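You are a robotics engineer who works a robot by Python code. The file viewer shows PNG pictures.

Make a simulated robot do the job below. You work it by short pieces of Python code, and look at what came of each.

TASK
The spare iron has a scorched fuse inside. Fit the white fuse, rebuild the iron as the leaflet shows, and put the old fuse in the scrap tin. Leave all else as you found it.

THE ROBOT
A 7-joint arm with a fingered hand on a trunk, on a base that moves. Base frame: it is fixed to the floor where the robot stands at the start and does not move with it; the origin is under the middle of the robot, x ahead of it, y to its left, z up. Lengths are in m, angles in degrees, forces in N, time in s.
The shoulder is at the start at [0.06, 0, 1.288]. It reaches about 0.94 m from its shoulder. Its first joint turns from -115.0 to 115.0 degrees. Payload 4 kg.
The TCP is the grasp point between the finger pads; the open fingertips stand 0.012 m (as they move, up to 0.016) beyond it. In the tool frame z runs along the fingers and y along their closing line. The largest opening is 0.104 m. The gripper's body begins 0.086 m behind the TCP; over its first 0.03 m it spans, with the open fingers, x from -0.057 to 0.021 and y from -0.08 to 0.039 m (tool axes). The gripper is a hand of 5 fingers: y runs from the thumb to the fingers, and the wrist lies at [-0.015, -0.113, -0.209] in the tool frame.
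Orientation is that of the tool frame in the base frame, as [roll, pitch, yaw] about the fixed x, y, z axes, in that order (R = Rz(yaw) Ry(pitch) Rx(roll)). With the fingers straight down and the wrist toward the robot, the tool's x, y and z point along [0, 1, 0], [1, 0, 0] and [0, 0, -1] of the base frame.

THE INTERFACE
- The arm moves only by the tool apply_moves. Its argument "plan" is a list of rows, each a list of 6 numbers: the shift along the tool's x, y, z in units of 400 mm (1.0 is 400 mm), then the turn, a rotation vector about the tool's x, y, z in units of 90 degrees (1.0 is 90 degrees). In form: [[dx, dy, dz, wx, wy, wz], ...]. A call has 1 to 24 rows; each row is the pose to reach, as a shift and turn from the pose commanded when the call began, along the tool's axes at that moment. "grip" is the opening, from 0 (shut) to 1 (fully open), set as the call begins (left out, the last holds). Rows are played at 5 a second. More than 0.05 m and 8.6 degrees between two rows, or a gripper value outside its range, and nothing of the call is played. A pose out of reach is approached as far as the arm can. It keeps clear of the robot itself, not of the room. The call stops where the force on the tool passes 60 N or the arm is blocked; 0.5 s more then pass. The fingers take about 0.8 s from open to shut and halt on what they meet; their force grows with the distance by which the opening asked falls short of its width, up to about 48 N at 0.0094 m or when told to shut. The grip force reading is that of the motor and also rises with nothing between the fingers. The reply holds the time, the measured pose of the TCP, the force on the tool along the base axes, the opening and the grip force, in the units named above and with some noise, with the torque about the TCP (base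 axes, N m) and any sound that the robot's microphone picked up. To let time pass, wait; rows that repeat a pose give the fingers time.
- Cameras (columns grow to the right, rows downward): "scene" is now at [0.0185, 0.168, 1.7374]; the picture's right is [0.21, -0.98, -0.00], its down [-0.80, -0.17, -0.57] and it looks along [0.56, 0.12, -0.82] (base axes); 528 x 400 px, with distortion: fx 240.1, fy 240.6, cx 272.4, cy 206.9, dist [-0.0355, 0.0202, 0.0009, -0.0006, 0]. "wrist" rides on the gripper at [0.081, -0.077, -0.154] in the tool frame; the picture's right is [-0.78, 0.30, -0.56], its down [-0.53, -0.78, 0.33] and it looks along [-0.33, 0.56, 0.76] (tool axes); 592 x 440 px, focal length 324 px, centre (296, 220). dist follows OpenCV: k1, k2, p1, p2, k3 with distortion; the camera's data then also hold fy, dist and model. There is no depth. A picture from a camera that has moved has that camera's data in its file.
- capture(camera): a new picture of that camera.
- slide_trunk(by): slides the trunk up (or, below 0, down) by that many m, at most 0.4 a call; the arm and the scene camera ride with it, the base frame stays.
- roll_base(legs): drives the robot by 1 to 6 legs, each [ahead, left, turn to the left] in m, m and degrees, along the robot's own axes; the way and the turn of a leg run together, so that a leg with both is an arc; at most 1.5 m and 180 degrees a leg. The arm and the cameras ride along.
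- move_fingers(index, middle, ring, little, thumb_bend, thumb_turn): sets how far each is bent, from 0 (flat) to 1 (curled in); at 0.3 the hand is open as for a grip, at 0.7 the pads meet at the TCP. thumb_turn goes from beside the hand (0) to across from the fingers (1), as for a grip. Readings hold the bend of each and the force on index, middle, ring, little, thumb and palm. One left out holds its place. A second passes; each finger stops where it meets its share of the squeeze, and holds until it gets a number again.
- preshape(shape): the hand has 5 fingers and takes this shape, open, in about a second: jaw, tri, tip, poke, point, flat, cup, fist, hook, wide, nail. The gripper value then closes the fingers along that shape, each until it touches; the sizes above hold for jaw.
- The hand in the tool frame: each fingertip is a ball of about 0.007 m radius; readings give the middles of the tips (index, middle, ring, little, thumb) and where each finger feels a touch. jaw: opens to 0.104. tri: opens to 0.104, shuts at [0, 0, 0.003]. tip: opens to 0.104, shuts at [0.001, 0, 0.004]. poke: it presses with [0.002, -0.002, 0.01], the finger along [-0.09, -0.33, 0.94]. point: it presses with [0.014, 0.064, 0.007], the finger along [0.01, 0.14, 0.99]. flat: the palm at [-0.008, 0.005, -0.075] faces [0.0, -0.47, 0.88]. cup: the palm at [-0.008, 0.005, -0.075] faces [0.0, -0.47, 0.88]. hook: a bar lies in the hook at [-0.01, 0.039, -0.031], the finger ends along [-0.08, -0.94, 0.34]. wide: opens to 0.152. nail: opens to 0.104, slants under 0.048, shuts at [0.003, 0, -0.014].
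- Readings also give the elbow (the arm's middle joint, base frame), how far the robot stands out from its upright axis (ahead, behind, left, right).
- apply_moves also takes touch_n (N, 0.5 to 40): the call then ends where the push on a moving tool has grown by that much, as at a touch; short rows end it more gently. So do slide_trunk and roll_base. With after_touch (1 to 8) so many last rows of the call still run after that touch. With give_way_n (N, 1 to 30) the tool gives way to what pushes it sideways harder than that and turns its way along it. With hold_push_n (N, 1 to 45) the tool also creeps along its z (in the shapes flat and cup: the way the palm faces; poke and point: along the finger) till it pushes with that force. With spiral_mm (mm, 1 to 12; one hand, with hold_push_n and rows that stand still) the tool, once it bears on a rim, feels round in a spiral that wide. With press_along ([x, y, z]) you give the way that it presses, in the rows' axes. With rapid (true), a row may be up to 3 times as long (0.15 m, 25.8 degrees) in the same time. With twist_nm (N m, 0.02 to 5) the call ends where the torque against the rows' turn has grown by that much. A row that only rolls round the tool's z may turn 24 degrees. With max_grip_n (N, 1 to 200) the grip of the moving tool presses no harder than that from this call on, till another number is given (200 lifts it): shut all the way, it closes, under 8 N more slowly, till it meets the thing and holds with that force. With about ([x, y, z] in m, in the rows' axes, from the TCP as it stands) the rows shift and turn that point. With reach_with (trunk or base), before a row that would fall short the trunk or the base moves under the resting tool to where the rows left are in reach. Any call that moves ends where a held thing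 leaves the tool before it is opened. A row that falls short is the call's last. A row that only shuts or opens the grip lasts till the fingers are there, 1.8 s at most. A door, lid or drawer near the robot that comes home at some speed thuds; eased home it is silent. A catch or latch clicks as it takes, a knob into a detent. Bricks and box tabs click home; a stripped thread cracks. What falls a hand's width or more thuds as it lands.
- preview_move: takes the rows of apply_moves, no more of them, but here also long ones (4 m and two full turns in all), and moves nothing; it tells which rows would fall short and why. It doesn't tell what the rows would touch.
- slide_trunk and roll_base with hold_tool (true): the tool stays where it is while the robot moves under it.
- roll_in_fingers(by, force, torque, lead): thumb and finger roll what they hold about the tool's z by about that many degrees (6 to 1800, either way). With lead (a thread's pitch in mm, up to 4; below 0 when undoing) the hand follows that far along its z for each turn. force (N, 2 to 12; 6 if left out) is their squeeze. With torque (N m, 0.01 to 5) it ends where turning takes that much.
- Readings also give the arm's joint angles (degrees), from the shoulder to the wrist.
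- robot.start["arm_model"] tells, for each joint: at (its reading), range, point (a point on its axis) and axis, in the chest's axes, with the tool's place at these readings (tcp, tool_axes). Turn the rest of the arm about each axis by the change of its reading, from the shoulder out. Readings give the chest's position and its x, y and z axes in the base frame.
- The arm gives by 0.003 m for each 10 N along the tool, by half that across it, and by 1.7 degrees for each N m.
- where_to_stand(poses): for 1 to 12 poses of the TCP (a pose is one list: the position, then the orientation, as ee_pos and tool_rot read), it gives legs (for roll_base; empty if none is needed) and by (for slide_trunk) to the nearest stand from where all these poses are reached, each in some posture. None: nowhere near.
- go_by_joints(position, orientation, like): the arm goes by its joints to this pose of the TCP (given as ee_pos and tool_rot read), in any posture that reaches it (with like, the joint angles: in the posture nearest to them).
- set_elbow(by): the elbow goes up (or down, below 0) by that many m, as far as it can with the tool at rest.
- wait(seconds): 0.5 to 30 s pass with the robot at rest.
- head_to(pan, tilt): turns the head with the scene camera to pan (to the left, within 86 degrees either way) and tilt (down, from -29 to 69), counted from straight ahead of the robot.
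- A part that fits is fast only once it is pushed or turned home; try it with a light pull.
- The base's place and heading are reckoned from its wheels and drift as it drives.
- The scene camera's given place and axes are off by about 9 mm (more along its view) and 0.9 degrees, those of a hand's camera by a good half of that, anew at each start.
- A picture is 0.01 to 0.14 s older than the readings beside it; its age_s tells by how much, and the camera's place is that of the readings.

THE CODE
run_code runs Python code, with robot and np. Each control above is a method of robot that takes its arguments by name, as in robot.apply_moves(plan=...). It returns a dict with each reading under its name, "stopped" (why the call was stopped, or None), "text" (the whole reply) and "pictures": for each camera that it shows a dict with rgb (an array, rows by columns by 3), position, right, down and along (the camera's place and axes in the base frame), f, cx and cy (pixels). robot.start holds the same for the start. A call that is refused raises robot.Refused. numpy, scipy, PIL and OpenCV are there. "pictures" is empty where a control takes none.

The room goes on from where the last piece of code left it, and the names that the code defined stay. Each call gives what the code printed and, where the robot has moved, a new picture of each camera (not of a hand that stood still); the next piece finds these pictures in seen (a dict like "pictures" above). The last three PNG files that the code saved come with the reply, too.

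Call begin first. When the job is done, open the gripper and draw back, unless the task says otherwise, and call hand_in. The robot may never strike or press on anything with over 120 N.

Request:
begin()

```text
The code runs in /workdir/runs/start0.
t: 0.0
ee_pos: [0.3825, -0.262, 1.0251]
tool_rot: [180.0, 0.0, 90.0]
contact_force: [-0.2, 0.7, -0.2]
wrist_torque: [0.01, -0.06, 0.0]
grip_width: 0.1036
grasp_force: 0.1
shape: jaw
bend: [0.3, 0.3, 0.3, 0.3, 0.3, 0.97]
finger forces: [0.0, 0.0, 0.0, 0.0, 0.0, 0.1]
fingertips: [[0.0056, 0.0583, 0.0029], [-0.0103, 0.0591, 0.0047], [-0.0291, 0.0593, 0.0003], [-0.0421, 0.057, -0.0192], [0.0007, -0.059, 0.0022]]
joint angles: [90.7, 50.0, 44.3, 119.9, 15.2, 1.4, -79.0]
elbow: [0.0575, -0.2713, 1.5115]
trunk travel left (down, up): [-0.868, 0.122]
robot x, y, heading: [-0.0003, -0.0007, -0.2]
stands out: [0.459, 0.276, 0.276, 0.348]
chest position: [0.0007, -0.0012, 1.2874]
chest axes: [[1.0, 0.0, -0.0005], [0.0, 1.0, 0.0007], [0.0005, -0.0007, 1.0]]
head pan, tilt: [12.0, 55.1]
at 0 s; pictures: scene, wrist
```

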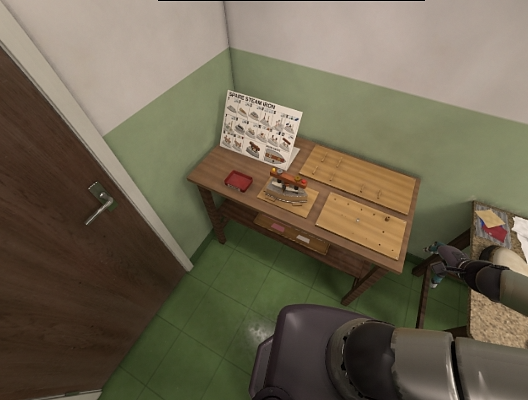

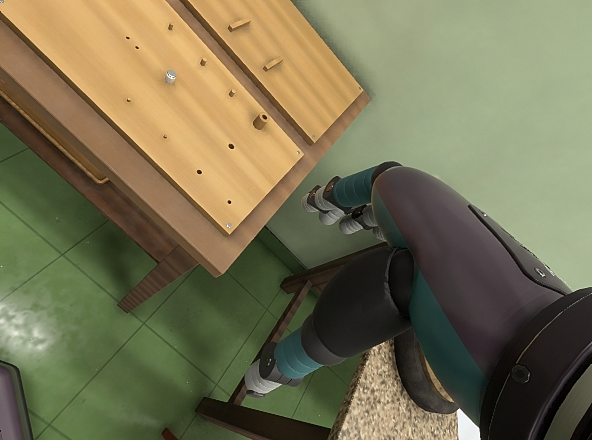

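```python
import numpy as np, cv2
from PIL import Image
s=robot.start
for k,v in s.items():
    if k not in('pictures','text'): print(k,v)
for k,p in s['pictures'].items():
    print(k,{a:b for a,b in p.items() if a!='rgb'})
im=s['pictures']['scene']['rgb']
Image.fromarray(im[70:290,170:440]).resize((1350,1100),Image.LANCZOS).save('a.png')
```

```text
stopped None
t 0.0
ee_pos [0.3825, -0.262, 1.0251]
tool_rot [180.0, 0.0, 90.0]
contact_force [-0.2, 0.7, -0.2]
wrist_torque [0.01, -0.06, 0.0]
grip_width 0.1036
grasp_force 0.1
shape jaw
bend [0.3, 0.3, 0.3, 0.3, 0.3, 0.97]
finger forces [0.0, 0.0, 0.0, 0.0, 0.0, 0.1]
fingertips [[0.0056, 0.0583, 0.0029], [-0.0103, 0.0591, 0.0047], [-0.0291, 0.0593, 0.0003], [-0.0421, 0.057, -0.0192], [0.0007, -0.059, 0.0022]]
joint angles [90.7, 50.0, 44.3, 119.9, 15.2, 1.4, -79.0]
elbow [0.0575, -0.2713, 1.5115]
trunk travel left (down, up) [-0.868, 0.122]
robot x, y, heading [-0.0003, -0.0007, -0.2]
stands out [0.459, 0.276, 0.276, 0.348]
chest position [0.0007, -0.0012, 1.2874]
chest axes [[1.0, 0.0, -0.0005], [0.0, 1.0, 0.0007], [0.0005, -0.0007, 1.0]]
head pan, tilt [12.0, 55.1]
arm_model {'at': [90.71, 49.96, 44.32, 119.93, 15.18, 1.43, -79.03], 'range': [[-112.0, 112.0], [-18.0, 155.0], [-147.0, 147.0], [2.0, 152.0], [-164.0, 164.0], [-115.0, 115.0], [-172.0, 172.0]], 'point': [[0.0594, 0.0009, -0.0999], [0.0593, 0.001, 0.0001], [0.0583, -0.0794, 0.0678], [0.0559, -0.2668, 0.2255], [0.1237, -0.2696, 0.1364], [0.2679, -0.2756, -0.0528], [0.31, -0.2756, -0.1087]], 'axis': [[0.0005, -0.0007, -1.0], [0.9999, -0.0124, 0.0005], [-0.0099, -0.765, 0.6439], [0.7207, 0.441, 0.5349], [0.6057, -0.0251, -0.7953], [0.7838, 0.1907, 0.591], [0.6021, -0.0006, -0.7984]], 'slides': [False, False, False, False, False, False, False], 'tcp': [0.3814, -0.2607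, -0.262], 'tool_axes': [[0.0, 1.0, -0.0007], [1.0, 0.0, 0.0003], [0.0003, -0.0007, -1.0]]}
scene {'position': array([0.0185, 0.168 , 1.7374]), 'right': array([ 2.082e-01, -9.781e-01, -8.000e-04]), 'down': array([-0.8026, -0.1704, -0.5716]), 'along': array([ 0.559 ,  0.1197, -0.8205]), 'f': 240.1, 'cx': 272.4, 'cy': 206.9, 'fy': 240.6, 'dist': array([-0.0355,  0.0202,  0.0009, -0.0006,  0.    ]), 'model': 'radial', 'age_s': 0.025}
wrist {'position': array([ 0.3049, -0.1811,  1.1778]), 'right': array([ 0.2959, -0.7771,  0.5554]), 'down': array([-0.7769, -0.5341, -0.3334]), 'along': array([ 0.5557, -0.3328, -0.7618]), 'f': 323.5, 'cx': 296.0, 'cy': 220.0, 'age_s': 0.045}
at 0 s; pictures: a.png
```

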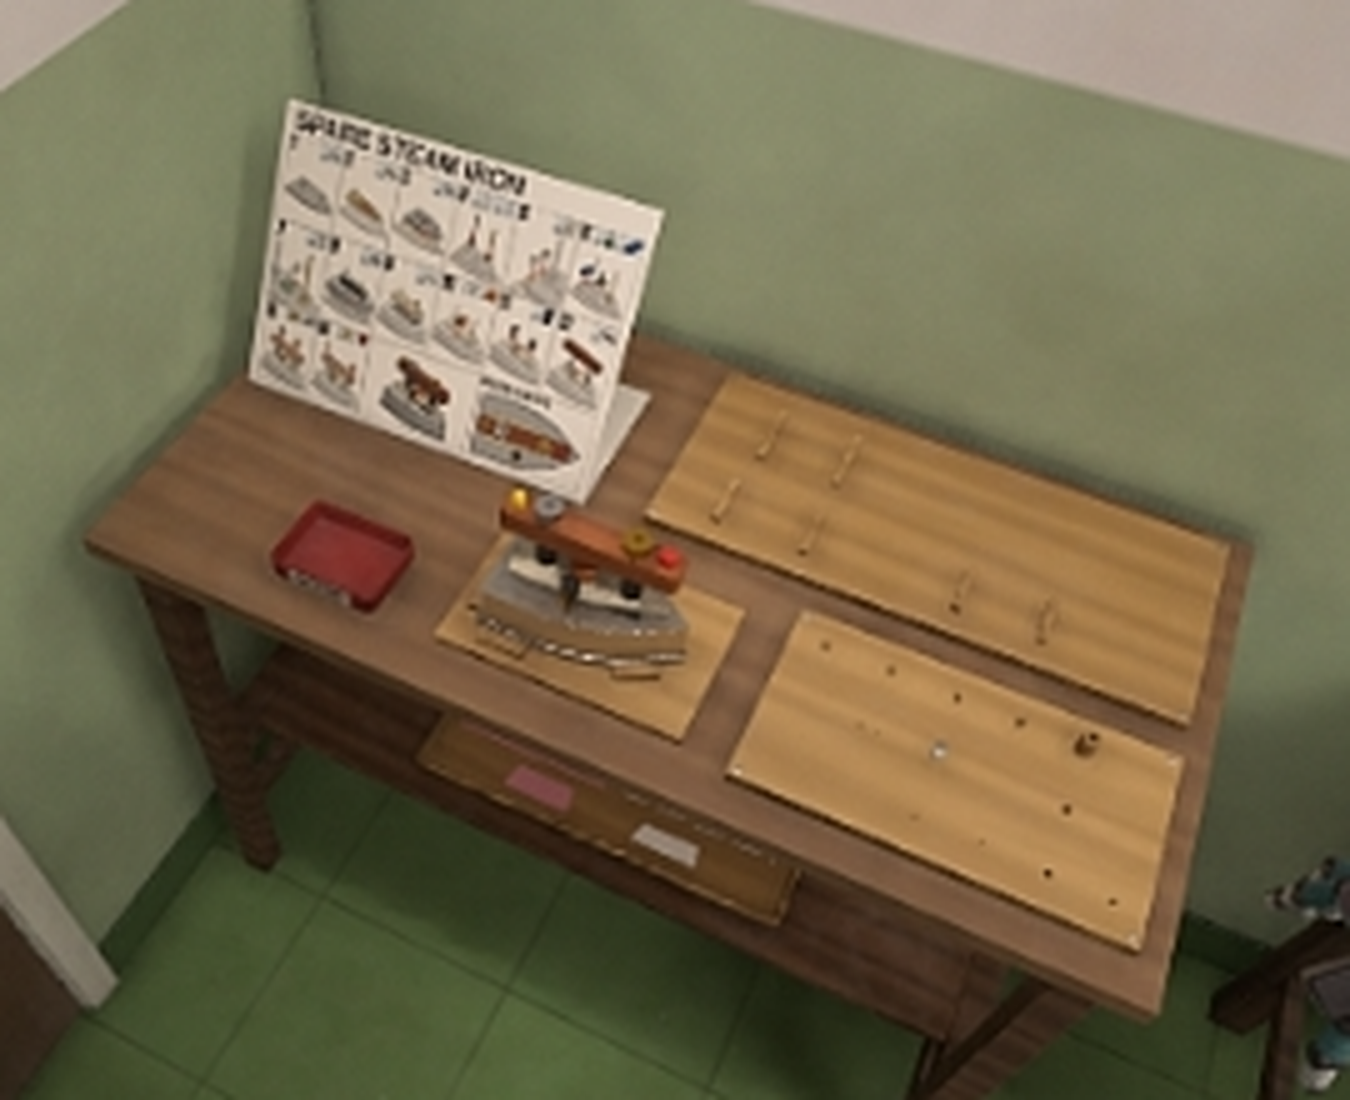

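```python
from scipy.spatial.transform import Rotation as Rot
np.set_printoptions(precision=4,suppress=True,linewidth=160)
def ray(p,u,v):
    fx=p['f'];fy=p.get('fy',fx)
    if 'dist' in p and p['dist'] is not None:
        K=np.array([[fx,0,p['cx']],[0,fy,p['cy']],[0,0,1.]])
        x,y=cv2.undistortPoints(np.array([[[u,v]]],float),K,np.array(p['dist'],float))[0,0]
    else:
        x,y=(u-p['cx'])/fx,(v-p['cy'])/fy
    d=np.array(p['right'])*x+np.array(p['down'])*y+np.array(p['along'])
    return np.array(p['position'],float),d/np.linalg.norm(d)
def proj(p,X):
    X=np.atleast_2d(np.array(X,float))-np.array(p['position'])
    x=X@p['right'];y=X@p['down'];z=X@p['along']
    x=x/z;y=y/z
    fx=p['f'];fy=p.get('fy',fx)
    if 'dist' in p and p['dist'] is not None:
        k1,k2,p1,p2,k3=p['dist'];r2=x*x+y*y
        rad=1+k1*r2+k2*r2*r2+k3*r2**3
        x,y=x*rad+2*p1*x*y+p2*(r2+2*x*x),y*rad+p1*(r2+2*y*y)+2*p2*x*y
    return np.squeeze(np.stack([fx*x+p['cx'],fy*y+p['cy']],-1))
def onz(p,u,v,z):
    o,d=ray(p,u,v);return o+d*(z-o[2])/d[2]
def tri(obs):
    A=np.zeros((3,3));b=np.zeros(3);R=[]
    for p,u,v in obs:
        o,d=ray(p,u,v);M=np.eye(3)-np.outer(d,d);A+=M;b+=M@o;R.append((o,M))
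    X=np.linalg.solve(A,b)
    return X,[round(float(np.linalg.norm(M@(X-o))),4) for o,M in R]
S0=s['pictures']['scene'];W0=s['pictures']['wrist']
print('fuse',tri([(S0,357.6,220),(W0,170,77)]))
print('corner',tri([(S0,401.5,272),(W0,217,277)]))
print('corner far',tri([(S0,420.5,179),(W0,371,97)]))
X,_=tri([(S0,401.5,272),(W0,217,277)])
z=X[2]
for n,(u,v) in dict(nl=(187.5,178),nr=(401.5,272),fr=(420.5,179),tin=(238,182),iron=(288,196),lfl=(220,146),lfr=(286.5,170)).items():
    print(n,onz(S0,u,v,z))
```

```text
fuse (array([ 0.6574, -0.0902,  0.8086]), [0.0032, 0.0032])
corner (array([ 0.4459, -0.2719,  0.8036]), [0.0056, 0.0056])
corner far (array([ 0.989 , -0.4136,  0.8025]), [0.0024, 0.0024])
nl [0.742  0.7741 0.8036]
nr [ 0.4514 -0.2703  0.8036]
fr [ 0.9892 -0.4157  0.8036]
tin [0.7697 0.5086 0.8036]
iron [0.734  0.243  0.8036]
lfl [1.0109 0.6899 0.8036]
lfr [0.9035 0.2806 0.8036]
at 0 s; pictures: none, as the robot has not moved
```

```python
def brief(r):
    print('stop',r.get('stopped'),'| t',r['t'],'| pos',r['ee_pos'],'rot',r['tool_rot'],'| F',r['contact_force'],'T',r['wrist_torque'],'| w',r['grip_width'],'g',r['grasp_force'],'ff',r.get('finger forces'), '|',r.get('sound',''))
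ims=[]
for pan,tilt in [(-50,55),(60,55),(0,69)]:
    r=robot.head_to(pan=pan,tilt=tilt)
    p=robot.capture(camera='scene')['pictures']['scene']
    ims.append(p['rgb'])
print(r['text']); print(r.keys())
Image.fromarray(np.hstack(ims)).save('a.png')
```

```text
t: 5.7
ee_pos: [0.3825, -0.2621, 1.025]
tool_rot: [-179.9, -0.1, 90.0]
contact_force: [-1.1, 0.2, -0.9]
wrist_torque: [-0.01, 0.0, 0.03]
grip_width: 0.1036
grasp_force: 0.0
shape: jaw
bend: [0.3, 0.3, 0.3, 0.3, 0.3, 0.97]
finger forces: [0.0, 0.1, 0.0, 0.0, 0.1, 0.1]
fingertips: [[0.0056, 0.0583, 0.0029], [-0.0103, 0.0591, 0.0047], [-0.0291, 0.0593, 0.0003], [-0.0421, 0.057, -0.0192], [0.0007, -0.059, 0.0022]]
joint angles: [90.7, 49.9, 44.3, 119.9, 15.2, 1.5, -79.0]
elbow: [0.0575, -0.2713, 1.5115]
trunk travel left (down, up): [-0.868, 0.122]
robot x, y, heading: [-0.0003, -0.0007, -0.2]
stands out: [0.459, 0.276, 0.276, 0.348]
chest position: [0.0007, -0.0012, 1.2874]
chest axes: [[1.0, 0.0, -0.0005], [0.0, 1.0, 0.0008], [0.0005, -0.0008, 1.0]]
head pan, tilt: [0.0, 68.9]
dict_keys(['stopped', 'text', 't', 'ee_pos', 'tool_rot', 'contact_force', 'wrist_torque', 'grip_width', 'grasp_force', 'shape', 'bend', 'finger forces', 'fingertips', 'joint angles', 'elbow', 'trunk travel left (down, up)', 'robot x, y, heading', 'stands out', 'chest position', 'chest axes', 'head pan, tilt', 'pictures'])
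at 6 s; pictures: scene, wrist, a.png
```

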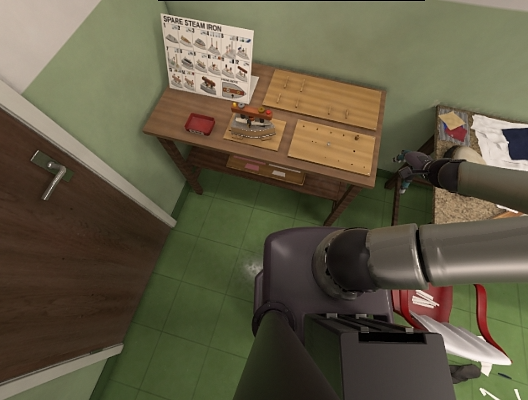

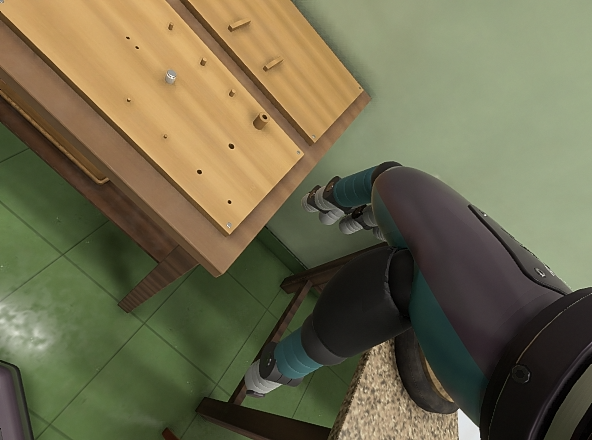

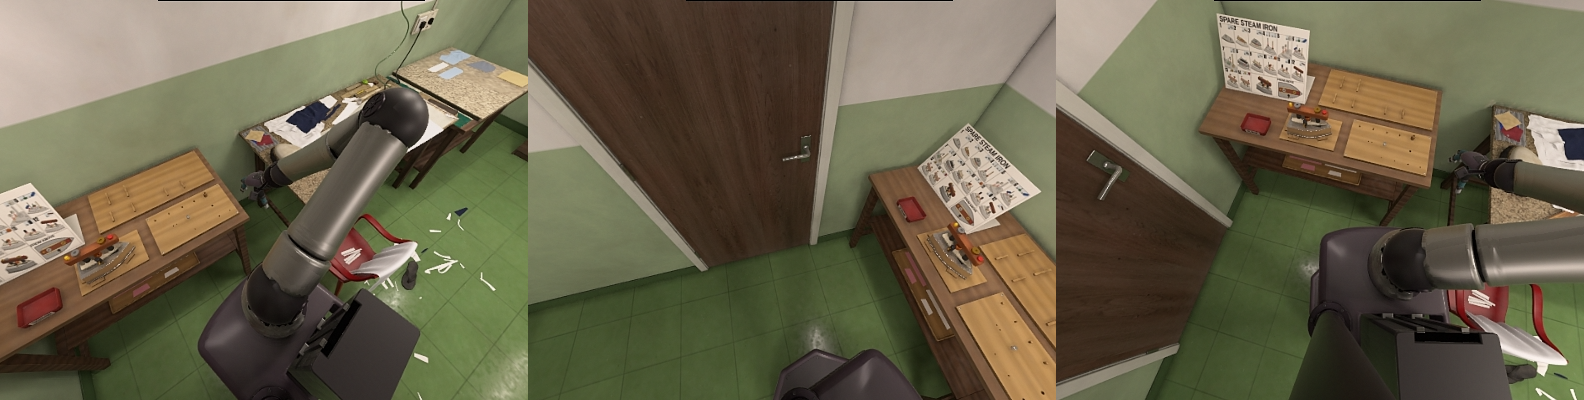

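```python
ST={'r':r}
def RM(rpy): return Rot.from_euler('xyz',rpy,degrees=True).as_matrix()
def RPY(R): return Rot.from_matrix(R).as_euler('xyz',degrees=True)
def note_r(r):
    ST['r']=r; return r
def pose(r=None):
    r=r or ST['r']; return np.array(r['ee_pos'],float),RM(r['tool_rot'])
def rows_to(p0,R0,p1,R1,step=0.04,astep=7.5,minrows=1):
    d=R0.T@(np.array(p1)-p0); w=Rot.from_matrix(R0.T@R1).as_rotvec(degrees=True)
    n=max(minrows,int(np.ceil(max(np.linalg.norm(d)/step,np.linalg.norm(w)/astep))))
    return d,w,n
def goto(p1,R1=None,step=0.04,astep=7.5,hold=1,v=True,**kw):
    p0,R0=pose()
    if R1 is None: R1=R0
    d,w,n=rows_to(p0,R0,p1,R1,step,astep)
    while True:
        m=min(n,24-hold)
        rows=[list(np.r_[d*(i+1)/n/0.4,w*(i+1)/n/90]) for i in range(m)]
        if m==n: rows+= [rows[-1]]*hold
        r=note_r(robot.apply_moves(plan=[[float(x) for x in q] for q in rows],**kw))
        if m==n or r['stopped']: break
        p0,R0=pose(); d,w,n=rows_to(p0,R0,p1,R1,step,astep)
    if v: brief(r)
    return r
p,R=pose()
goto(p+[0,0,0.1])
r=note_r(robot.roll_base(legs=[[0.05,0.27,0],[0,0,-15.3],[0.16,0,0]]))
print(r['text'])
r=note_r(robot.head_to(pan=-10,tilt=60))
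```

```text
stop None | t 6.9 | pos [0.3823, -0.2624, 1.1253] rot [-179.9, 0.0, 90.0] | F [0.9, -1.0, 0.0] T [0.0, -0.02, -0.01] | w 0.1036 g 0.1 ff [0.0, 0.0, 0.0, 0.0, 0.0, 0.0] | 
t: 11.2
ee_pos: [0.5071, -0.1194, 1.1243]
tool_rot: [-179.9, -0.1, 75.1]
contact_force: [1.0, 0.4, 0.3]
wrist_torque: [0.01, 0.02, -0.02]
grip_width: 0.1038
grasp_force: 0.0
shape: jaw
bend: [0.3, 0.3, 0.3, 0.3, 0.3, 0.97]
finger forces: [0.1, 0.0, 0.0, 0.2, 0.1, 0.0]
fingertips: [[0.0056, 0.0583, 0.0029], [-0.0103, 0.0591, 0.0047], [-0.0291, 0.0593, 0.0003], [-0.0421, 0.057, -0.0192], [0.0007, -0.059, 0.0022]]
joint angles: [95.2, 31.9, 50.5, 120.1, 19.4, 16.0, -72.0]
elbow: [0.1974, 0.0414, 1.5839]
trunk travel left (down, up): [-0.868, 0.122]
robot x, y, heading: [0.1988, 0.2289, -14.9]
stands out: [0.46, 0.276, 0.276, 0.329]
chest position: [0.2037, 0.2295, 1.2888]
chest axes: [[0.9664, -0.2569, -0.0009], [0.2569, 0.9664, 0.0005], [0.0008, -0.0007, 1.0]]
head pan, tilt: [0.0, 68.9]
at 12 s; pictures: scene, wrist
```

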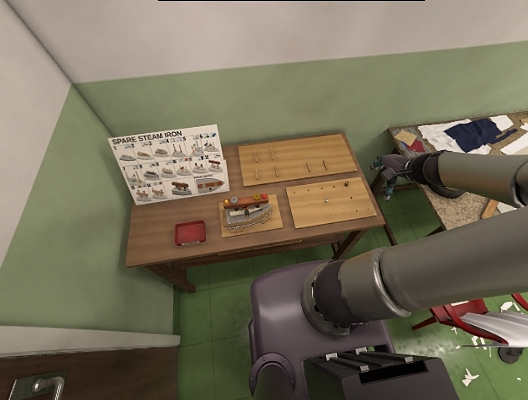

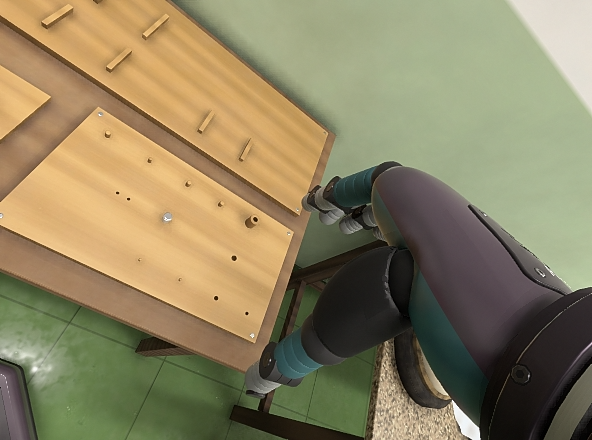

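```python
S1=seen['scene'];W1=seen['wrist']
L={}
for n,a,b in [('TL',(227.5,90),(108,138)),('TR',(302.5,112),(217,124)),('BL',(220,146),(136,206)),('BR',(286.5,170),(229,191)),('nl',(187.5,178),(125.5,265)),('nr',(401.5,272),(384,224)),('fr',(420.5,179),(343,132)),('red',(304,181.5),(264.5,197)),('yel',(273.7,169.5),(226.5,202))]:
    X,e=tri([(S0,*a),(S1,*b)]);L[n]=X;print(n,X,e)
p,R=pose()
CAMP=R.T@(W1['position']-p); CAMR=R.T@np.stack([W1['right'],W1['down'],W1['along']],1)
print(CAMP,CAMR)
for n,(u,v) in dict(nl=(125.5,265),nr=(384,224),fr=(343,132),b1=(286,186),b2=(363,176),b3=(375,214),b4=(296,229)).items():
    print(n,onz(S1,u,v,0.80))
```

```text
TL [1.1468 0.6491 1.0684] [0.0024, 0.0024]
TR [1.0442 0.2411 1.0629] [0.001, 0.001]
BL [0.9887 0.6839 0.8204] [0.0053, 0.0053]
BR [0.8994 0.2828 0.8043] [0.0035, 0.0035]
nl [0.7395 0.7735 0.8059] [0.0012, 0.0012]
nr [ 0.4627 -0.2816  0.777 ] [0.0013, 0.0013]
fr [ 1.0296 -0.4402  0.7661] [0.0012, 0.0012]
red [0.7182 0.179  0.9421] [0.0027, 0.0027]
yel [0.7539 0.3212 0.9497] [0.0024, 0.0024]
[ 0.0809 -0.0767 -0.1542] [[-0.7759 -0.5354 -0.3336]
 [ 0.2957 -0.7758  0.5574]
 [-0.5573  0.3338  0.7602]]
nl [0.7419 0.7771 0.8   ]
nr [ 0.4568 -0.2648  0.8   ]
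fr [ 1.0035 -0.4133  0.8   ]
b1 [0.8128 0.0319 0.8   ]
b2 [ 0.7087 -0.3345  0.8   ]
b3 [ 0.5134 -0.2591  0.8   ]
b4 [0.5968 0.0921 0.8   ]
at 12 s; pictures: none, as the robot has not moved
```

```python
TH=np.radians(-14.9)
EX=np.array([np.cos(TH),np.sin(TH),0]);EY=np.array([-np.sin(TH),np.cos(TH),0]);EZ=np.array([0,0,1.])
def unit(v): v=np.array(v,float);return v/np.linalg.norm(v)
def RD(yaw=0):  # fingers down, y toward EX turned by yaw (left +)
    return RM([180,0,90+np.degrees(TH)+yaw])
def view_pose(target,dirn,dist,pix=(200,150),Rnear=None):
    """tool pose so that target is seen at pix from direction dirn (camera->target), nearest to Rnear"""
    if Rnear is None: Rnear=RD(0)
    dirn=unit(dirn)
    dc=unit([(pix[0]-296)/323.5,(pix[1]-220)/323.5,1]); dt=CAMR@dc
    cur=Rnear@dt
    ax=np.cross(cur,dirn);ang=np.arctan2(np.linalg.norm(ax),cur@dirn)
    R=Rot.from_rotvec(unit(ax)*ang).as_matrix()@Rnear if ang>1e-6 else Rnear
    c=np.array(target)-dirn*dist
    return c-R@CAMP,R
def preview(p1,R1):
    p0,R0=pose();d,w,n=rows_to(p0,R0,p1,R1);n=min(n,24)
    rows=[[float(x) for x in np.r_[d*(i+1)/n/0.4,w*(i+1)/n/90]] for i in range(n)]
    return robot.preview_move(plan=rows)['text']
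LU=unit((L['TR']-L['TL']+L['BR']-L['BL'])*[1,1,0]); LV=(L['BL']-L['TL']+L['BR']-L['TR']);LV=unit(LV-LU*(LV@LU)); LN=np.cross(LU,LV)
LC=sum(L[k] for k in('TL','TR','BL','BR'))/4
print(LU,LV,LN,LC)
p1,R1=view_pose(LC,LN,0.42,(200,150))
print(p1,RPY(R1),R1)
print(preview(p1,R1))
```

```text
[-0.2308 -0.973  -0.    ] [-0.5107  0.1211 -0.8512] [ 0.8282 -0.1964 -0.5248] [1.0198 0.4642 0.939 ]
[0.7759 0.4376 1.0433] [158.4316  -0.6672  75.4575] [[ 0.2511  0.8991  0.3586]
 [ 0.9679 -0.2377 -0.0818]
 [ 0.0116  0.3676 -0.9299]]
every row is in reach
fingertips at the last pose, as now bent (base frame): [[0.83, 0.43, 1.062], [0.827, 0.413, 1.061], [0.821, 0.397, 1.065], [0.809, 0.385, 1.082], [0.723, 0.452, 1.02]]
at 12 s; pictures: scene, wrist
```

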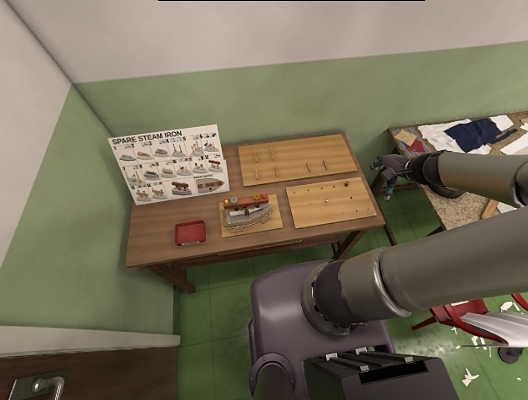

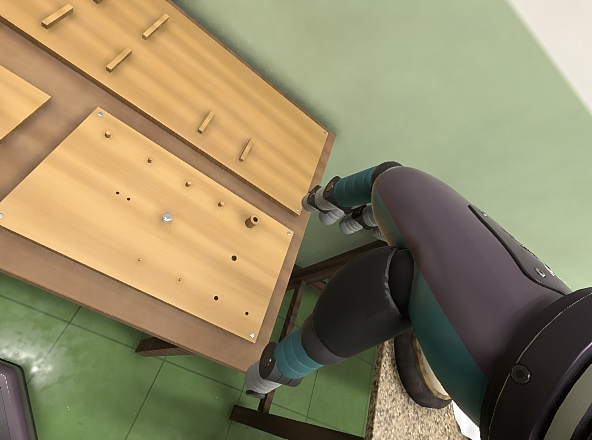

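```python
goto(p1+[0,0,0.08],R1)
r=goto(p1,R1,hold=2)
print(r['joint angles'],r['elbow'])
def cap(cam='wrist'):
    r=robot.capture(camera=cam)
    if 'ee_pos' in r: note_r(r)
    return r['pictures'][cam]
def rectify(p,O,U,V,w,h,res):
    us=(np.arange(int(w/res))+.5)*res;vs=(np.arange(int(h/res))+.5)*res
    uu,vv=np.meshgrid(us,vs)
    X=np.array(O)+uu.reshape(-1,1)*np.array(U)+vv.reshape(-1,1)*np.array(V)
    m=proj(p,X).reshape(uu.shape+(2,)).astype(np.float32)
    return cv2.remap(p['rgb'],m[...,0]-0.5,m[...,1]-0.5,cv2.INTER_CUBIC)
w=cap();V1=w
Image.fromarray(rectify(w,LC-0.23*LU-0.17*LV,LU,LV,0.46,0.34,0.0003)).save('a.png')
```

```text
stop None | t 16.7 | pos [0.7747, 0.4386, 1.1232] rot [158.5, -0.6, 75.8] | F [0.2, 0.1, 0.3] T [-0.01, -0.02, 0.01] | w 0.1038 g 0.1 ff [0.0, 0.1, 0.2, 0.1, 0.1, 0.0] | 
stop None | t 17.7 | pos [0.7765, 0.4372, 1.0433] rot [158.3, -0.7, 75.3] | F [-0.4, 0.8, 1.0] T [0.0, 0.03, -0.01] | w 0.1038 g 0.0 ff [0.0, 0.0, 0.0, 0.1, 0.0, 0.0] | 
[-13.1, 65.9, 50.6, 105.1, 50.0, -77.4, -47.7] [0.5815, 0.204, 1.4312]
at 18 s; pictures: scene, wrist, a.png
```

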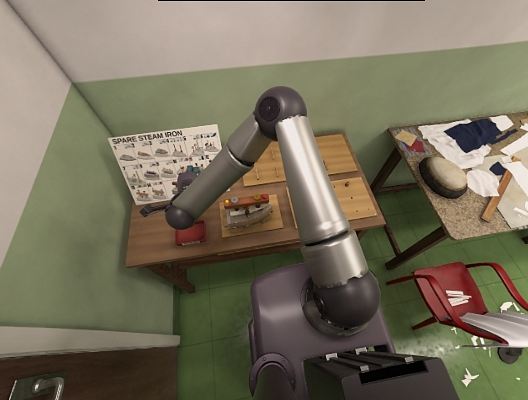

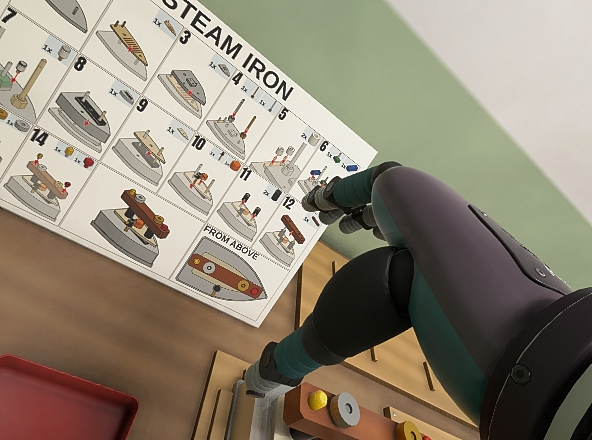

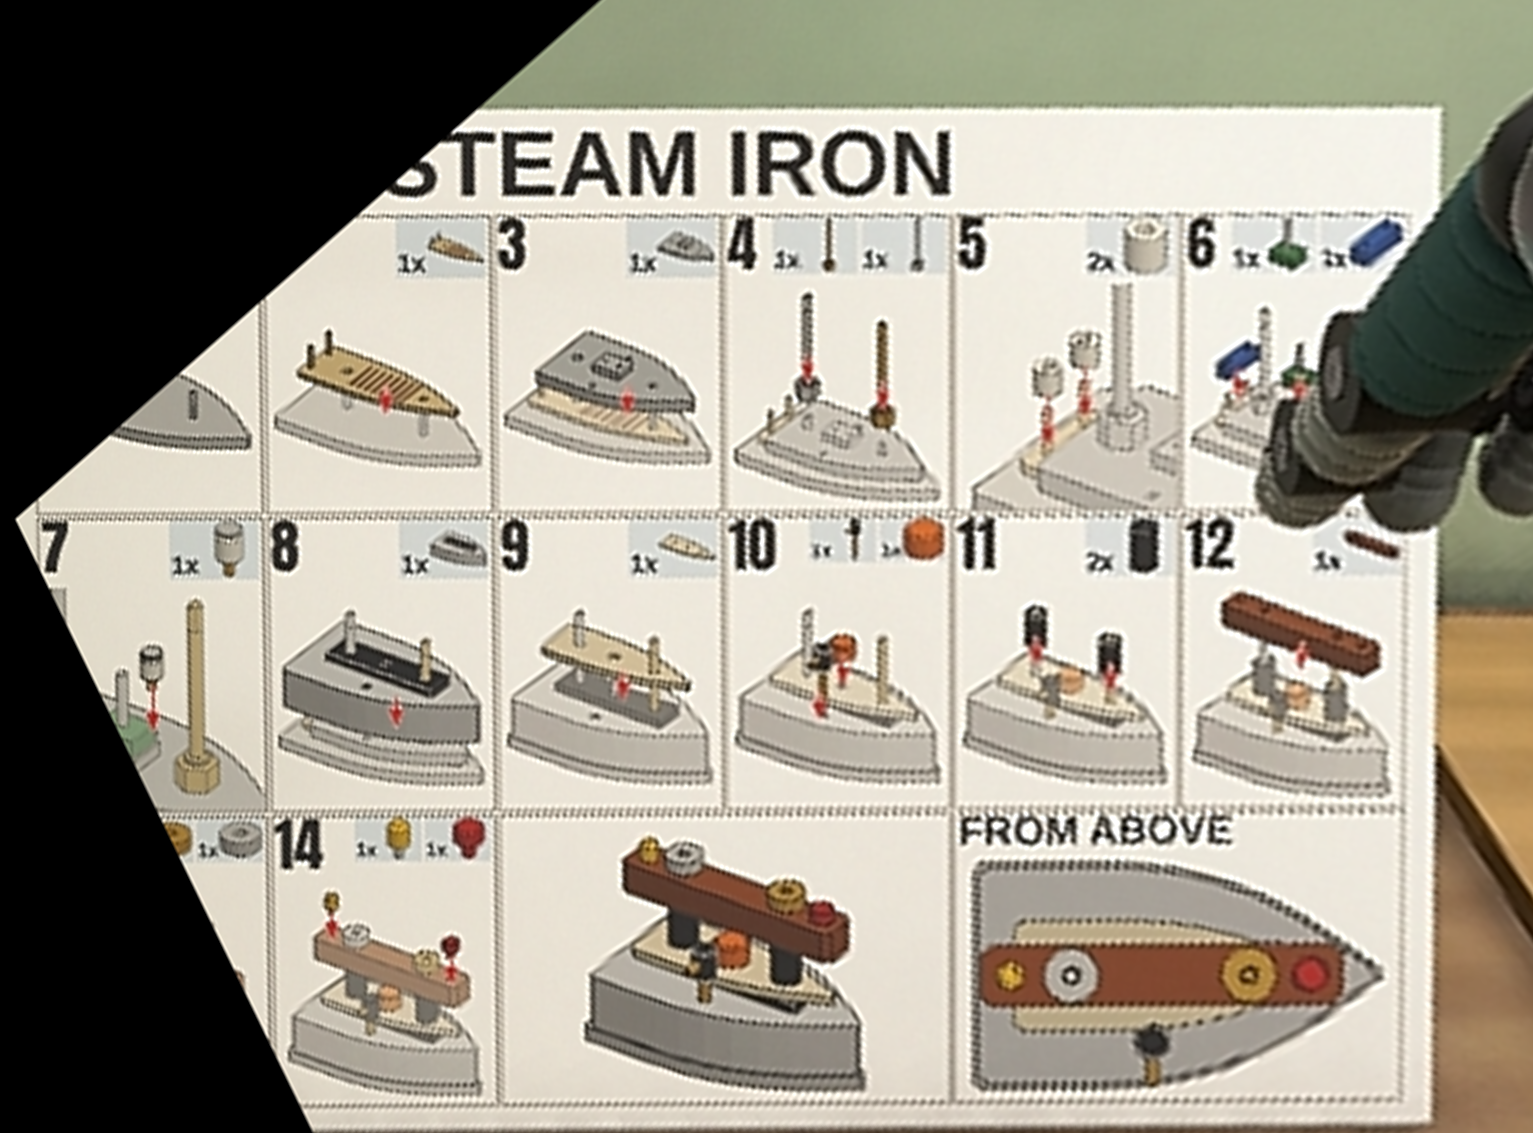

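```python
def LP(x,y): return LC-0.23*LU-0.17*LV+LU*x*0.0003+LV*y*0.0003
HANDPTS=np.array([[0.006,0.066,0.011],[-0.011,0.066,0.011],[-0.028,0.067,0.007],[-0.05,0.064,-0.012],[0,-0.067,0.01],[0.024,0.074,-0.04],[-0.058,0.074,-0.04],[0.024,-0.068,-0.05],[-0.058,-0.08,-0.1],[0.024,-0.08,-0.1],[-0.058,0.04,-0.1],[0.024,0.04,-0.1],[0.081,-0.077,-0.154],[0.11,-0.077,-0.154],[0.081,-0.11,-0.154],[-0.015,-0.113,-0.209]])
IRC=np.array([0.735,0.25,0.8])
def clear(p,R):
    P=p+HANDPTS@R.T
    dl=-(P-LC)@LN
    q=P-IRC; q=np.stack([np.abs(q@EX)-0.06,np.abs(q@EY)-0.12,q[:,2]-0.16],1)
    di=np.linalg.norm(np.maximum(q,0),axis=1)
    return round(dl.min(),3),round(P[:,2].min()-0.8,3),round(di.min(),3)
views=[]
for y,tilt in[(365,0),(660,0.15),(955,0.45)]:
    for x in (150,495,840,1240):
        d=unit(LN+np.array([0,0,-tilt]))
        for dist in np.arange(0.24,0.4,0.01):
            pp,RR=view_pose(LP(x,y),d,dist,(190,170))
            c=clear(pp,RR)
            if c[0]>0.04 and c[1]>0.08 and c[2]>0.04: break
        print(x,y,round(dist,2),pp,RPY(RR),c)
        views.append((x,y,pp,RR))
```

```text
150 365 0.26 [0.9898 0.5782 1.019 ] [154.7375  -0.8881  75.8971] (np.float64(0.044), np.float64(0.181), np.float64(0.232))
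495 365 0.26 [0.9659 0.4775 1.019 ] [154.7375  -0.8881  75.8971] (np.float64(0.044), np.float64(0.181), np.float64(0.151))
840 365 0.26 [0.942  0.3768 1.019 ] [154.7375  -0.8881  75.8971] (np.float64(0.044), np.float64(0.181), np.float64(0.078))
1240 365 0.26 [0.9143 0.26   1.019 ] [154.7375  -0.8881  75.8971] (np.float64(0.044), np.float64(0.181), np.float64(0.058))
150 660 0.27 [0.9408 0.5898 0.9599] [161.4884  -0.8246  75.7725] (np.float64(0.05), np.float64(0.129), np.float64(0.212))
495 660 0.27 [0.9169 0.4891 0.9599] [161.4884  -0.8246  75.7725] (np.float64(0.05), np.float64(0.129), np.float64(0.119))
840 660 0.27 [0.893  0.3884 0.9599] [161.4884  -0.8246  75.7725] (np.float64(0.05), np.float64(0.129), np.float64(0.054))
1240 660 0.39 [0.7738 0.2933 1.0344] [161.4884  -0.8246  75.7725] (np.float64(0.169), np.float64(0.204), np.float64(0.044))
150 955 0.27 [0.9049 0.5983 0.9003] [171.9544  -0.691   75.5908] (np.float64(0.043), np.float64(0.081), np.float64(0.202))
495 955 0.27 [0.881  0.4976 0.9003] [171.9544  -0.691   75.5908] (np.float64(0.043), np.float64(0.081), np.float64(0.101))
840 955 0.29 [0.8444 0.4    0.9154] [171.9544  -0.691   75.5908] (np.float64(0.062), np.float64(0.096), np.float64(0.042))
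1240 955 0.4 [0.7463 0.2999 0.9982] [171.9544  -0.691   75.5908] (np.float64(0.167), np.float64(0.179), np.float64(0.02))
at 18 s; pictures: none, as the robot has not moved
```

```python
LV_={}
for i in [3,2,1,0,4,5,6,9,8]:
    x,y,pp,RR=views[i]
    r=goto(pp,RR,hold=3,touch_n=None) if False else goto(pp,RR,hold=3)
    if r['stopped']: break
    LV_[i]=cap()
def lrect(p,x0,y0,x1,y1,sc=2):
    return rectify(p,LP(x0,y0),LU,LV,(x1-x0)*0.0003+1e-7,(y1-y0)*0.0003+1e-7,0.0003/sc)
top=np.hstack([lrect(LV_[0],20,190,280,540),lrect(LV_[1],250,190,740,540)])
top2=np.hstack([lrect(LV_[2],700,190,970,540),lrect(LV_[3],940,190,1420,540)])
Image.fromarray(np.vstack([top,top2])).save('a.png')
mid=np.hstack([lrect(LV_[4],20,490,280,840),lrect(LV_[5],250,490,740,840)])
mid2=np.hstack([lrect(LV_[6],700,490,1200,840),lrect(LV_[3],1170,490,1420,840)])
Image.fromarray(np.vstack([mid,mid2])).save('b.png')
Image.fromarray(np.hstack([lrect(LV_[8],20,790,280,1130),lrect(LV_[9],250,790,900,1130)])).save('c.png')
```

```text
stop None | t 19.7 | pos [0.9137, 0.2606, 1.0189] rot [154.9, -1.1, 75.7] | F [-0.1, -0.4, -0.3] T [0.01, -0.01, 0.03] | w 0.1038 g 0.0 ff [0.1, 0.0, 0.1, 0.1, 0.0, 0.0] | 
stop None | t 21.0 | pos [0.9427, 0.3752, 1.0187] rot [154.7, -0.7, 76.1] | F [0.3, 0.0, 0.9] T [-0.02, 0.02, -0.03] | w 0.1038 g 0.1 ff [0.1, 0.1, 0.0, 0.0, 0.0, 0.0] | 
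stop None | t 22.3 | pos [0.9656, 0.4768, 1.0187] rot [154.8, -0.9, 75.5] | F [-0.7, 0.1, 1.0] T [-0.04, 0.02, -0.01] | w 0.1038 g 0.0 ff [0.0, 0.1, 0.0, 0.0, 0.0, 0.0] | 
stop None | t 23.8 | pos [0.9901, 0.5792, 1.0188] rot [154.8, -0.9, 76.2] | F [0.0, 0.0, -0.3] T [-0.03, 0.03, 0.02] | w 0.1038 g 0.1 ff [0.1, 0.0, 0.0, 0.0, 0.1, 0.1] | 
stop None | t 25.1 | pos [0.941, 0.5886, 0.9607] rot [161.4, -0.7, 75.7] | F [-0.9, 0.4, 0.1] T [-0.02, -0.02, -0.02] | w 0.1038 g 0.0 ff [0.1, 0.1, 0.1, 0.0, 0.0, 0.0] | 
stop None | t 26.5 | pos [0.9154, 0.4905, 0.9579] rot [161.3, -0.7, 75.7] | F [0.8, 0.5, -0.6] T [0.0, -0.03, -0.06] | w 0.1038 g 0.1 ff [0.0, 0.0, 0.0, 0.0, 0.0, 0.0] | 
stop None | t 27.7 | pos [0.8948, 0.3882, 0.9592] rot [161.7, -0.9, 75.7] | F [0.0, 0.2, 0.0] T [-0.03, 0.0, 0.0] | w 0.1038 g 0.1 ff [0.0, 0.0, 0.0, 0.0, 0.0, 0.0] | 
stop None | t 29.2 | pos [0.8793, 0.4983, 0.9012] rot [171.8, -0.8, 75.6] | F [-0.1, 0.1, 1.0] T [0.0, 0.01, -0.03] | w 0.1038 g 0.1 ff [0.1, 0.0, 0.0, 0.0, 0.1, 0.1] | 
stop None | t 30.5 | pos [0.9048, 0.5984, 0.9016] rot [172.0, -0.8, 75.8] | F [-0.2, 0.1, -0.9] T [0.05, -0.03, 0.0] | w 0.1038 g 0.0 ff [0.0, 0.0, 0.1, 0.0, 0.0, 0.0] |
at 31 s; pictures: scene, wrist, a.png, b.png, c.png
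```

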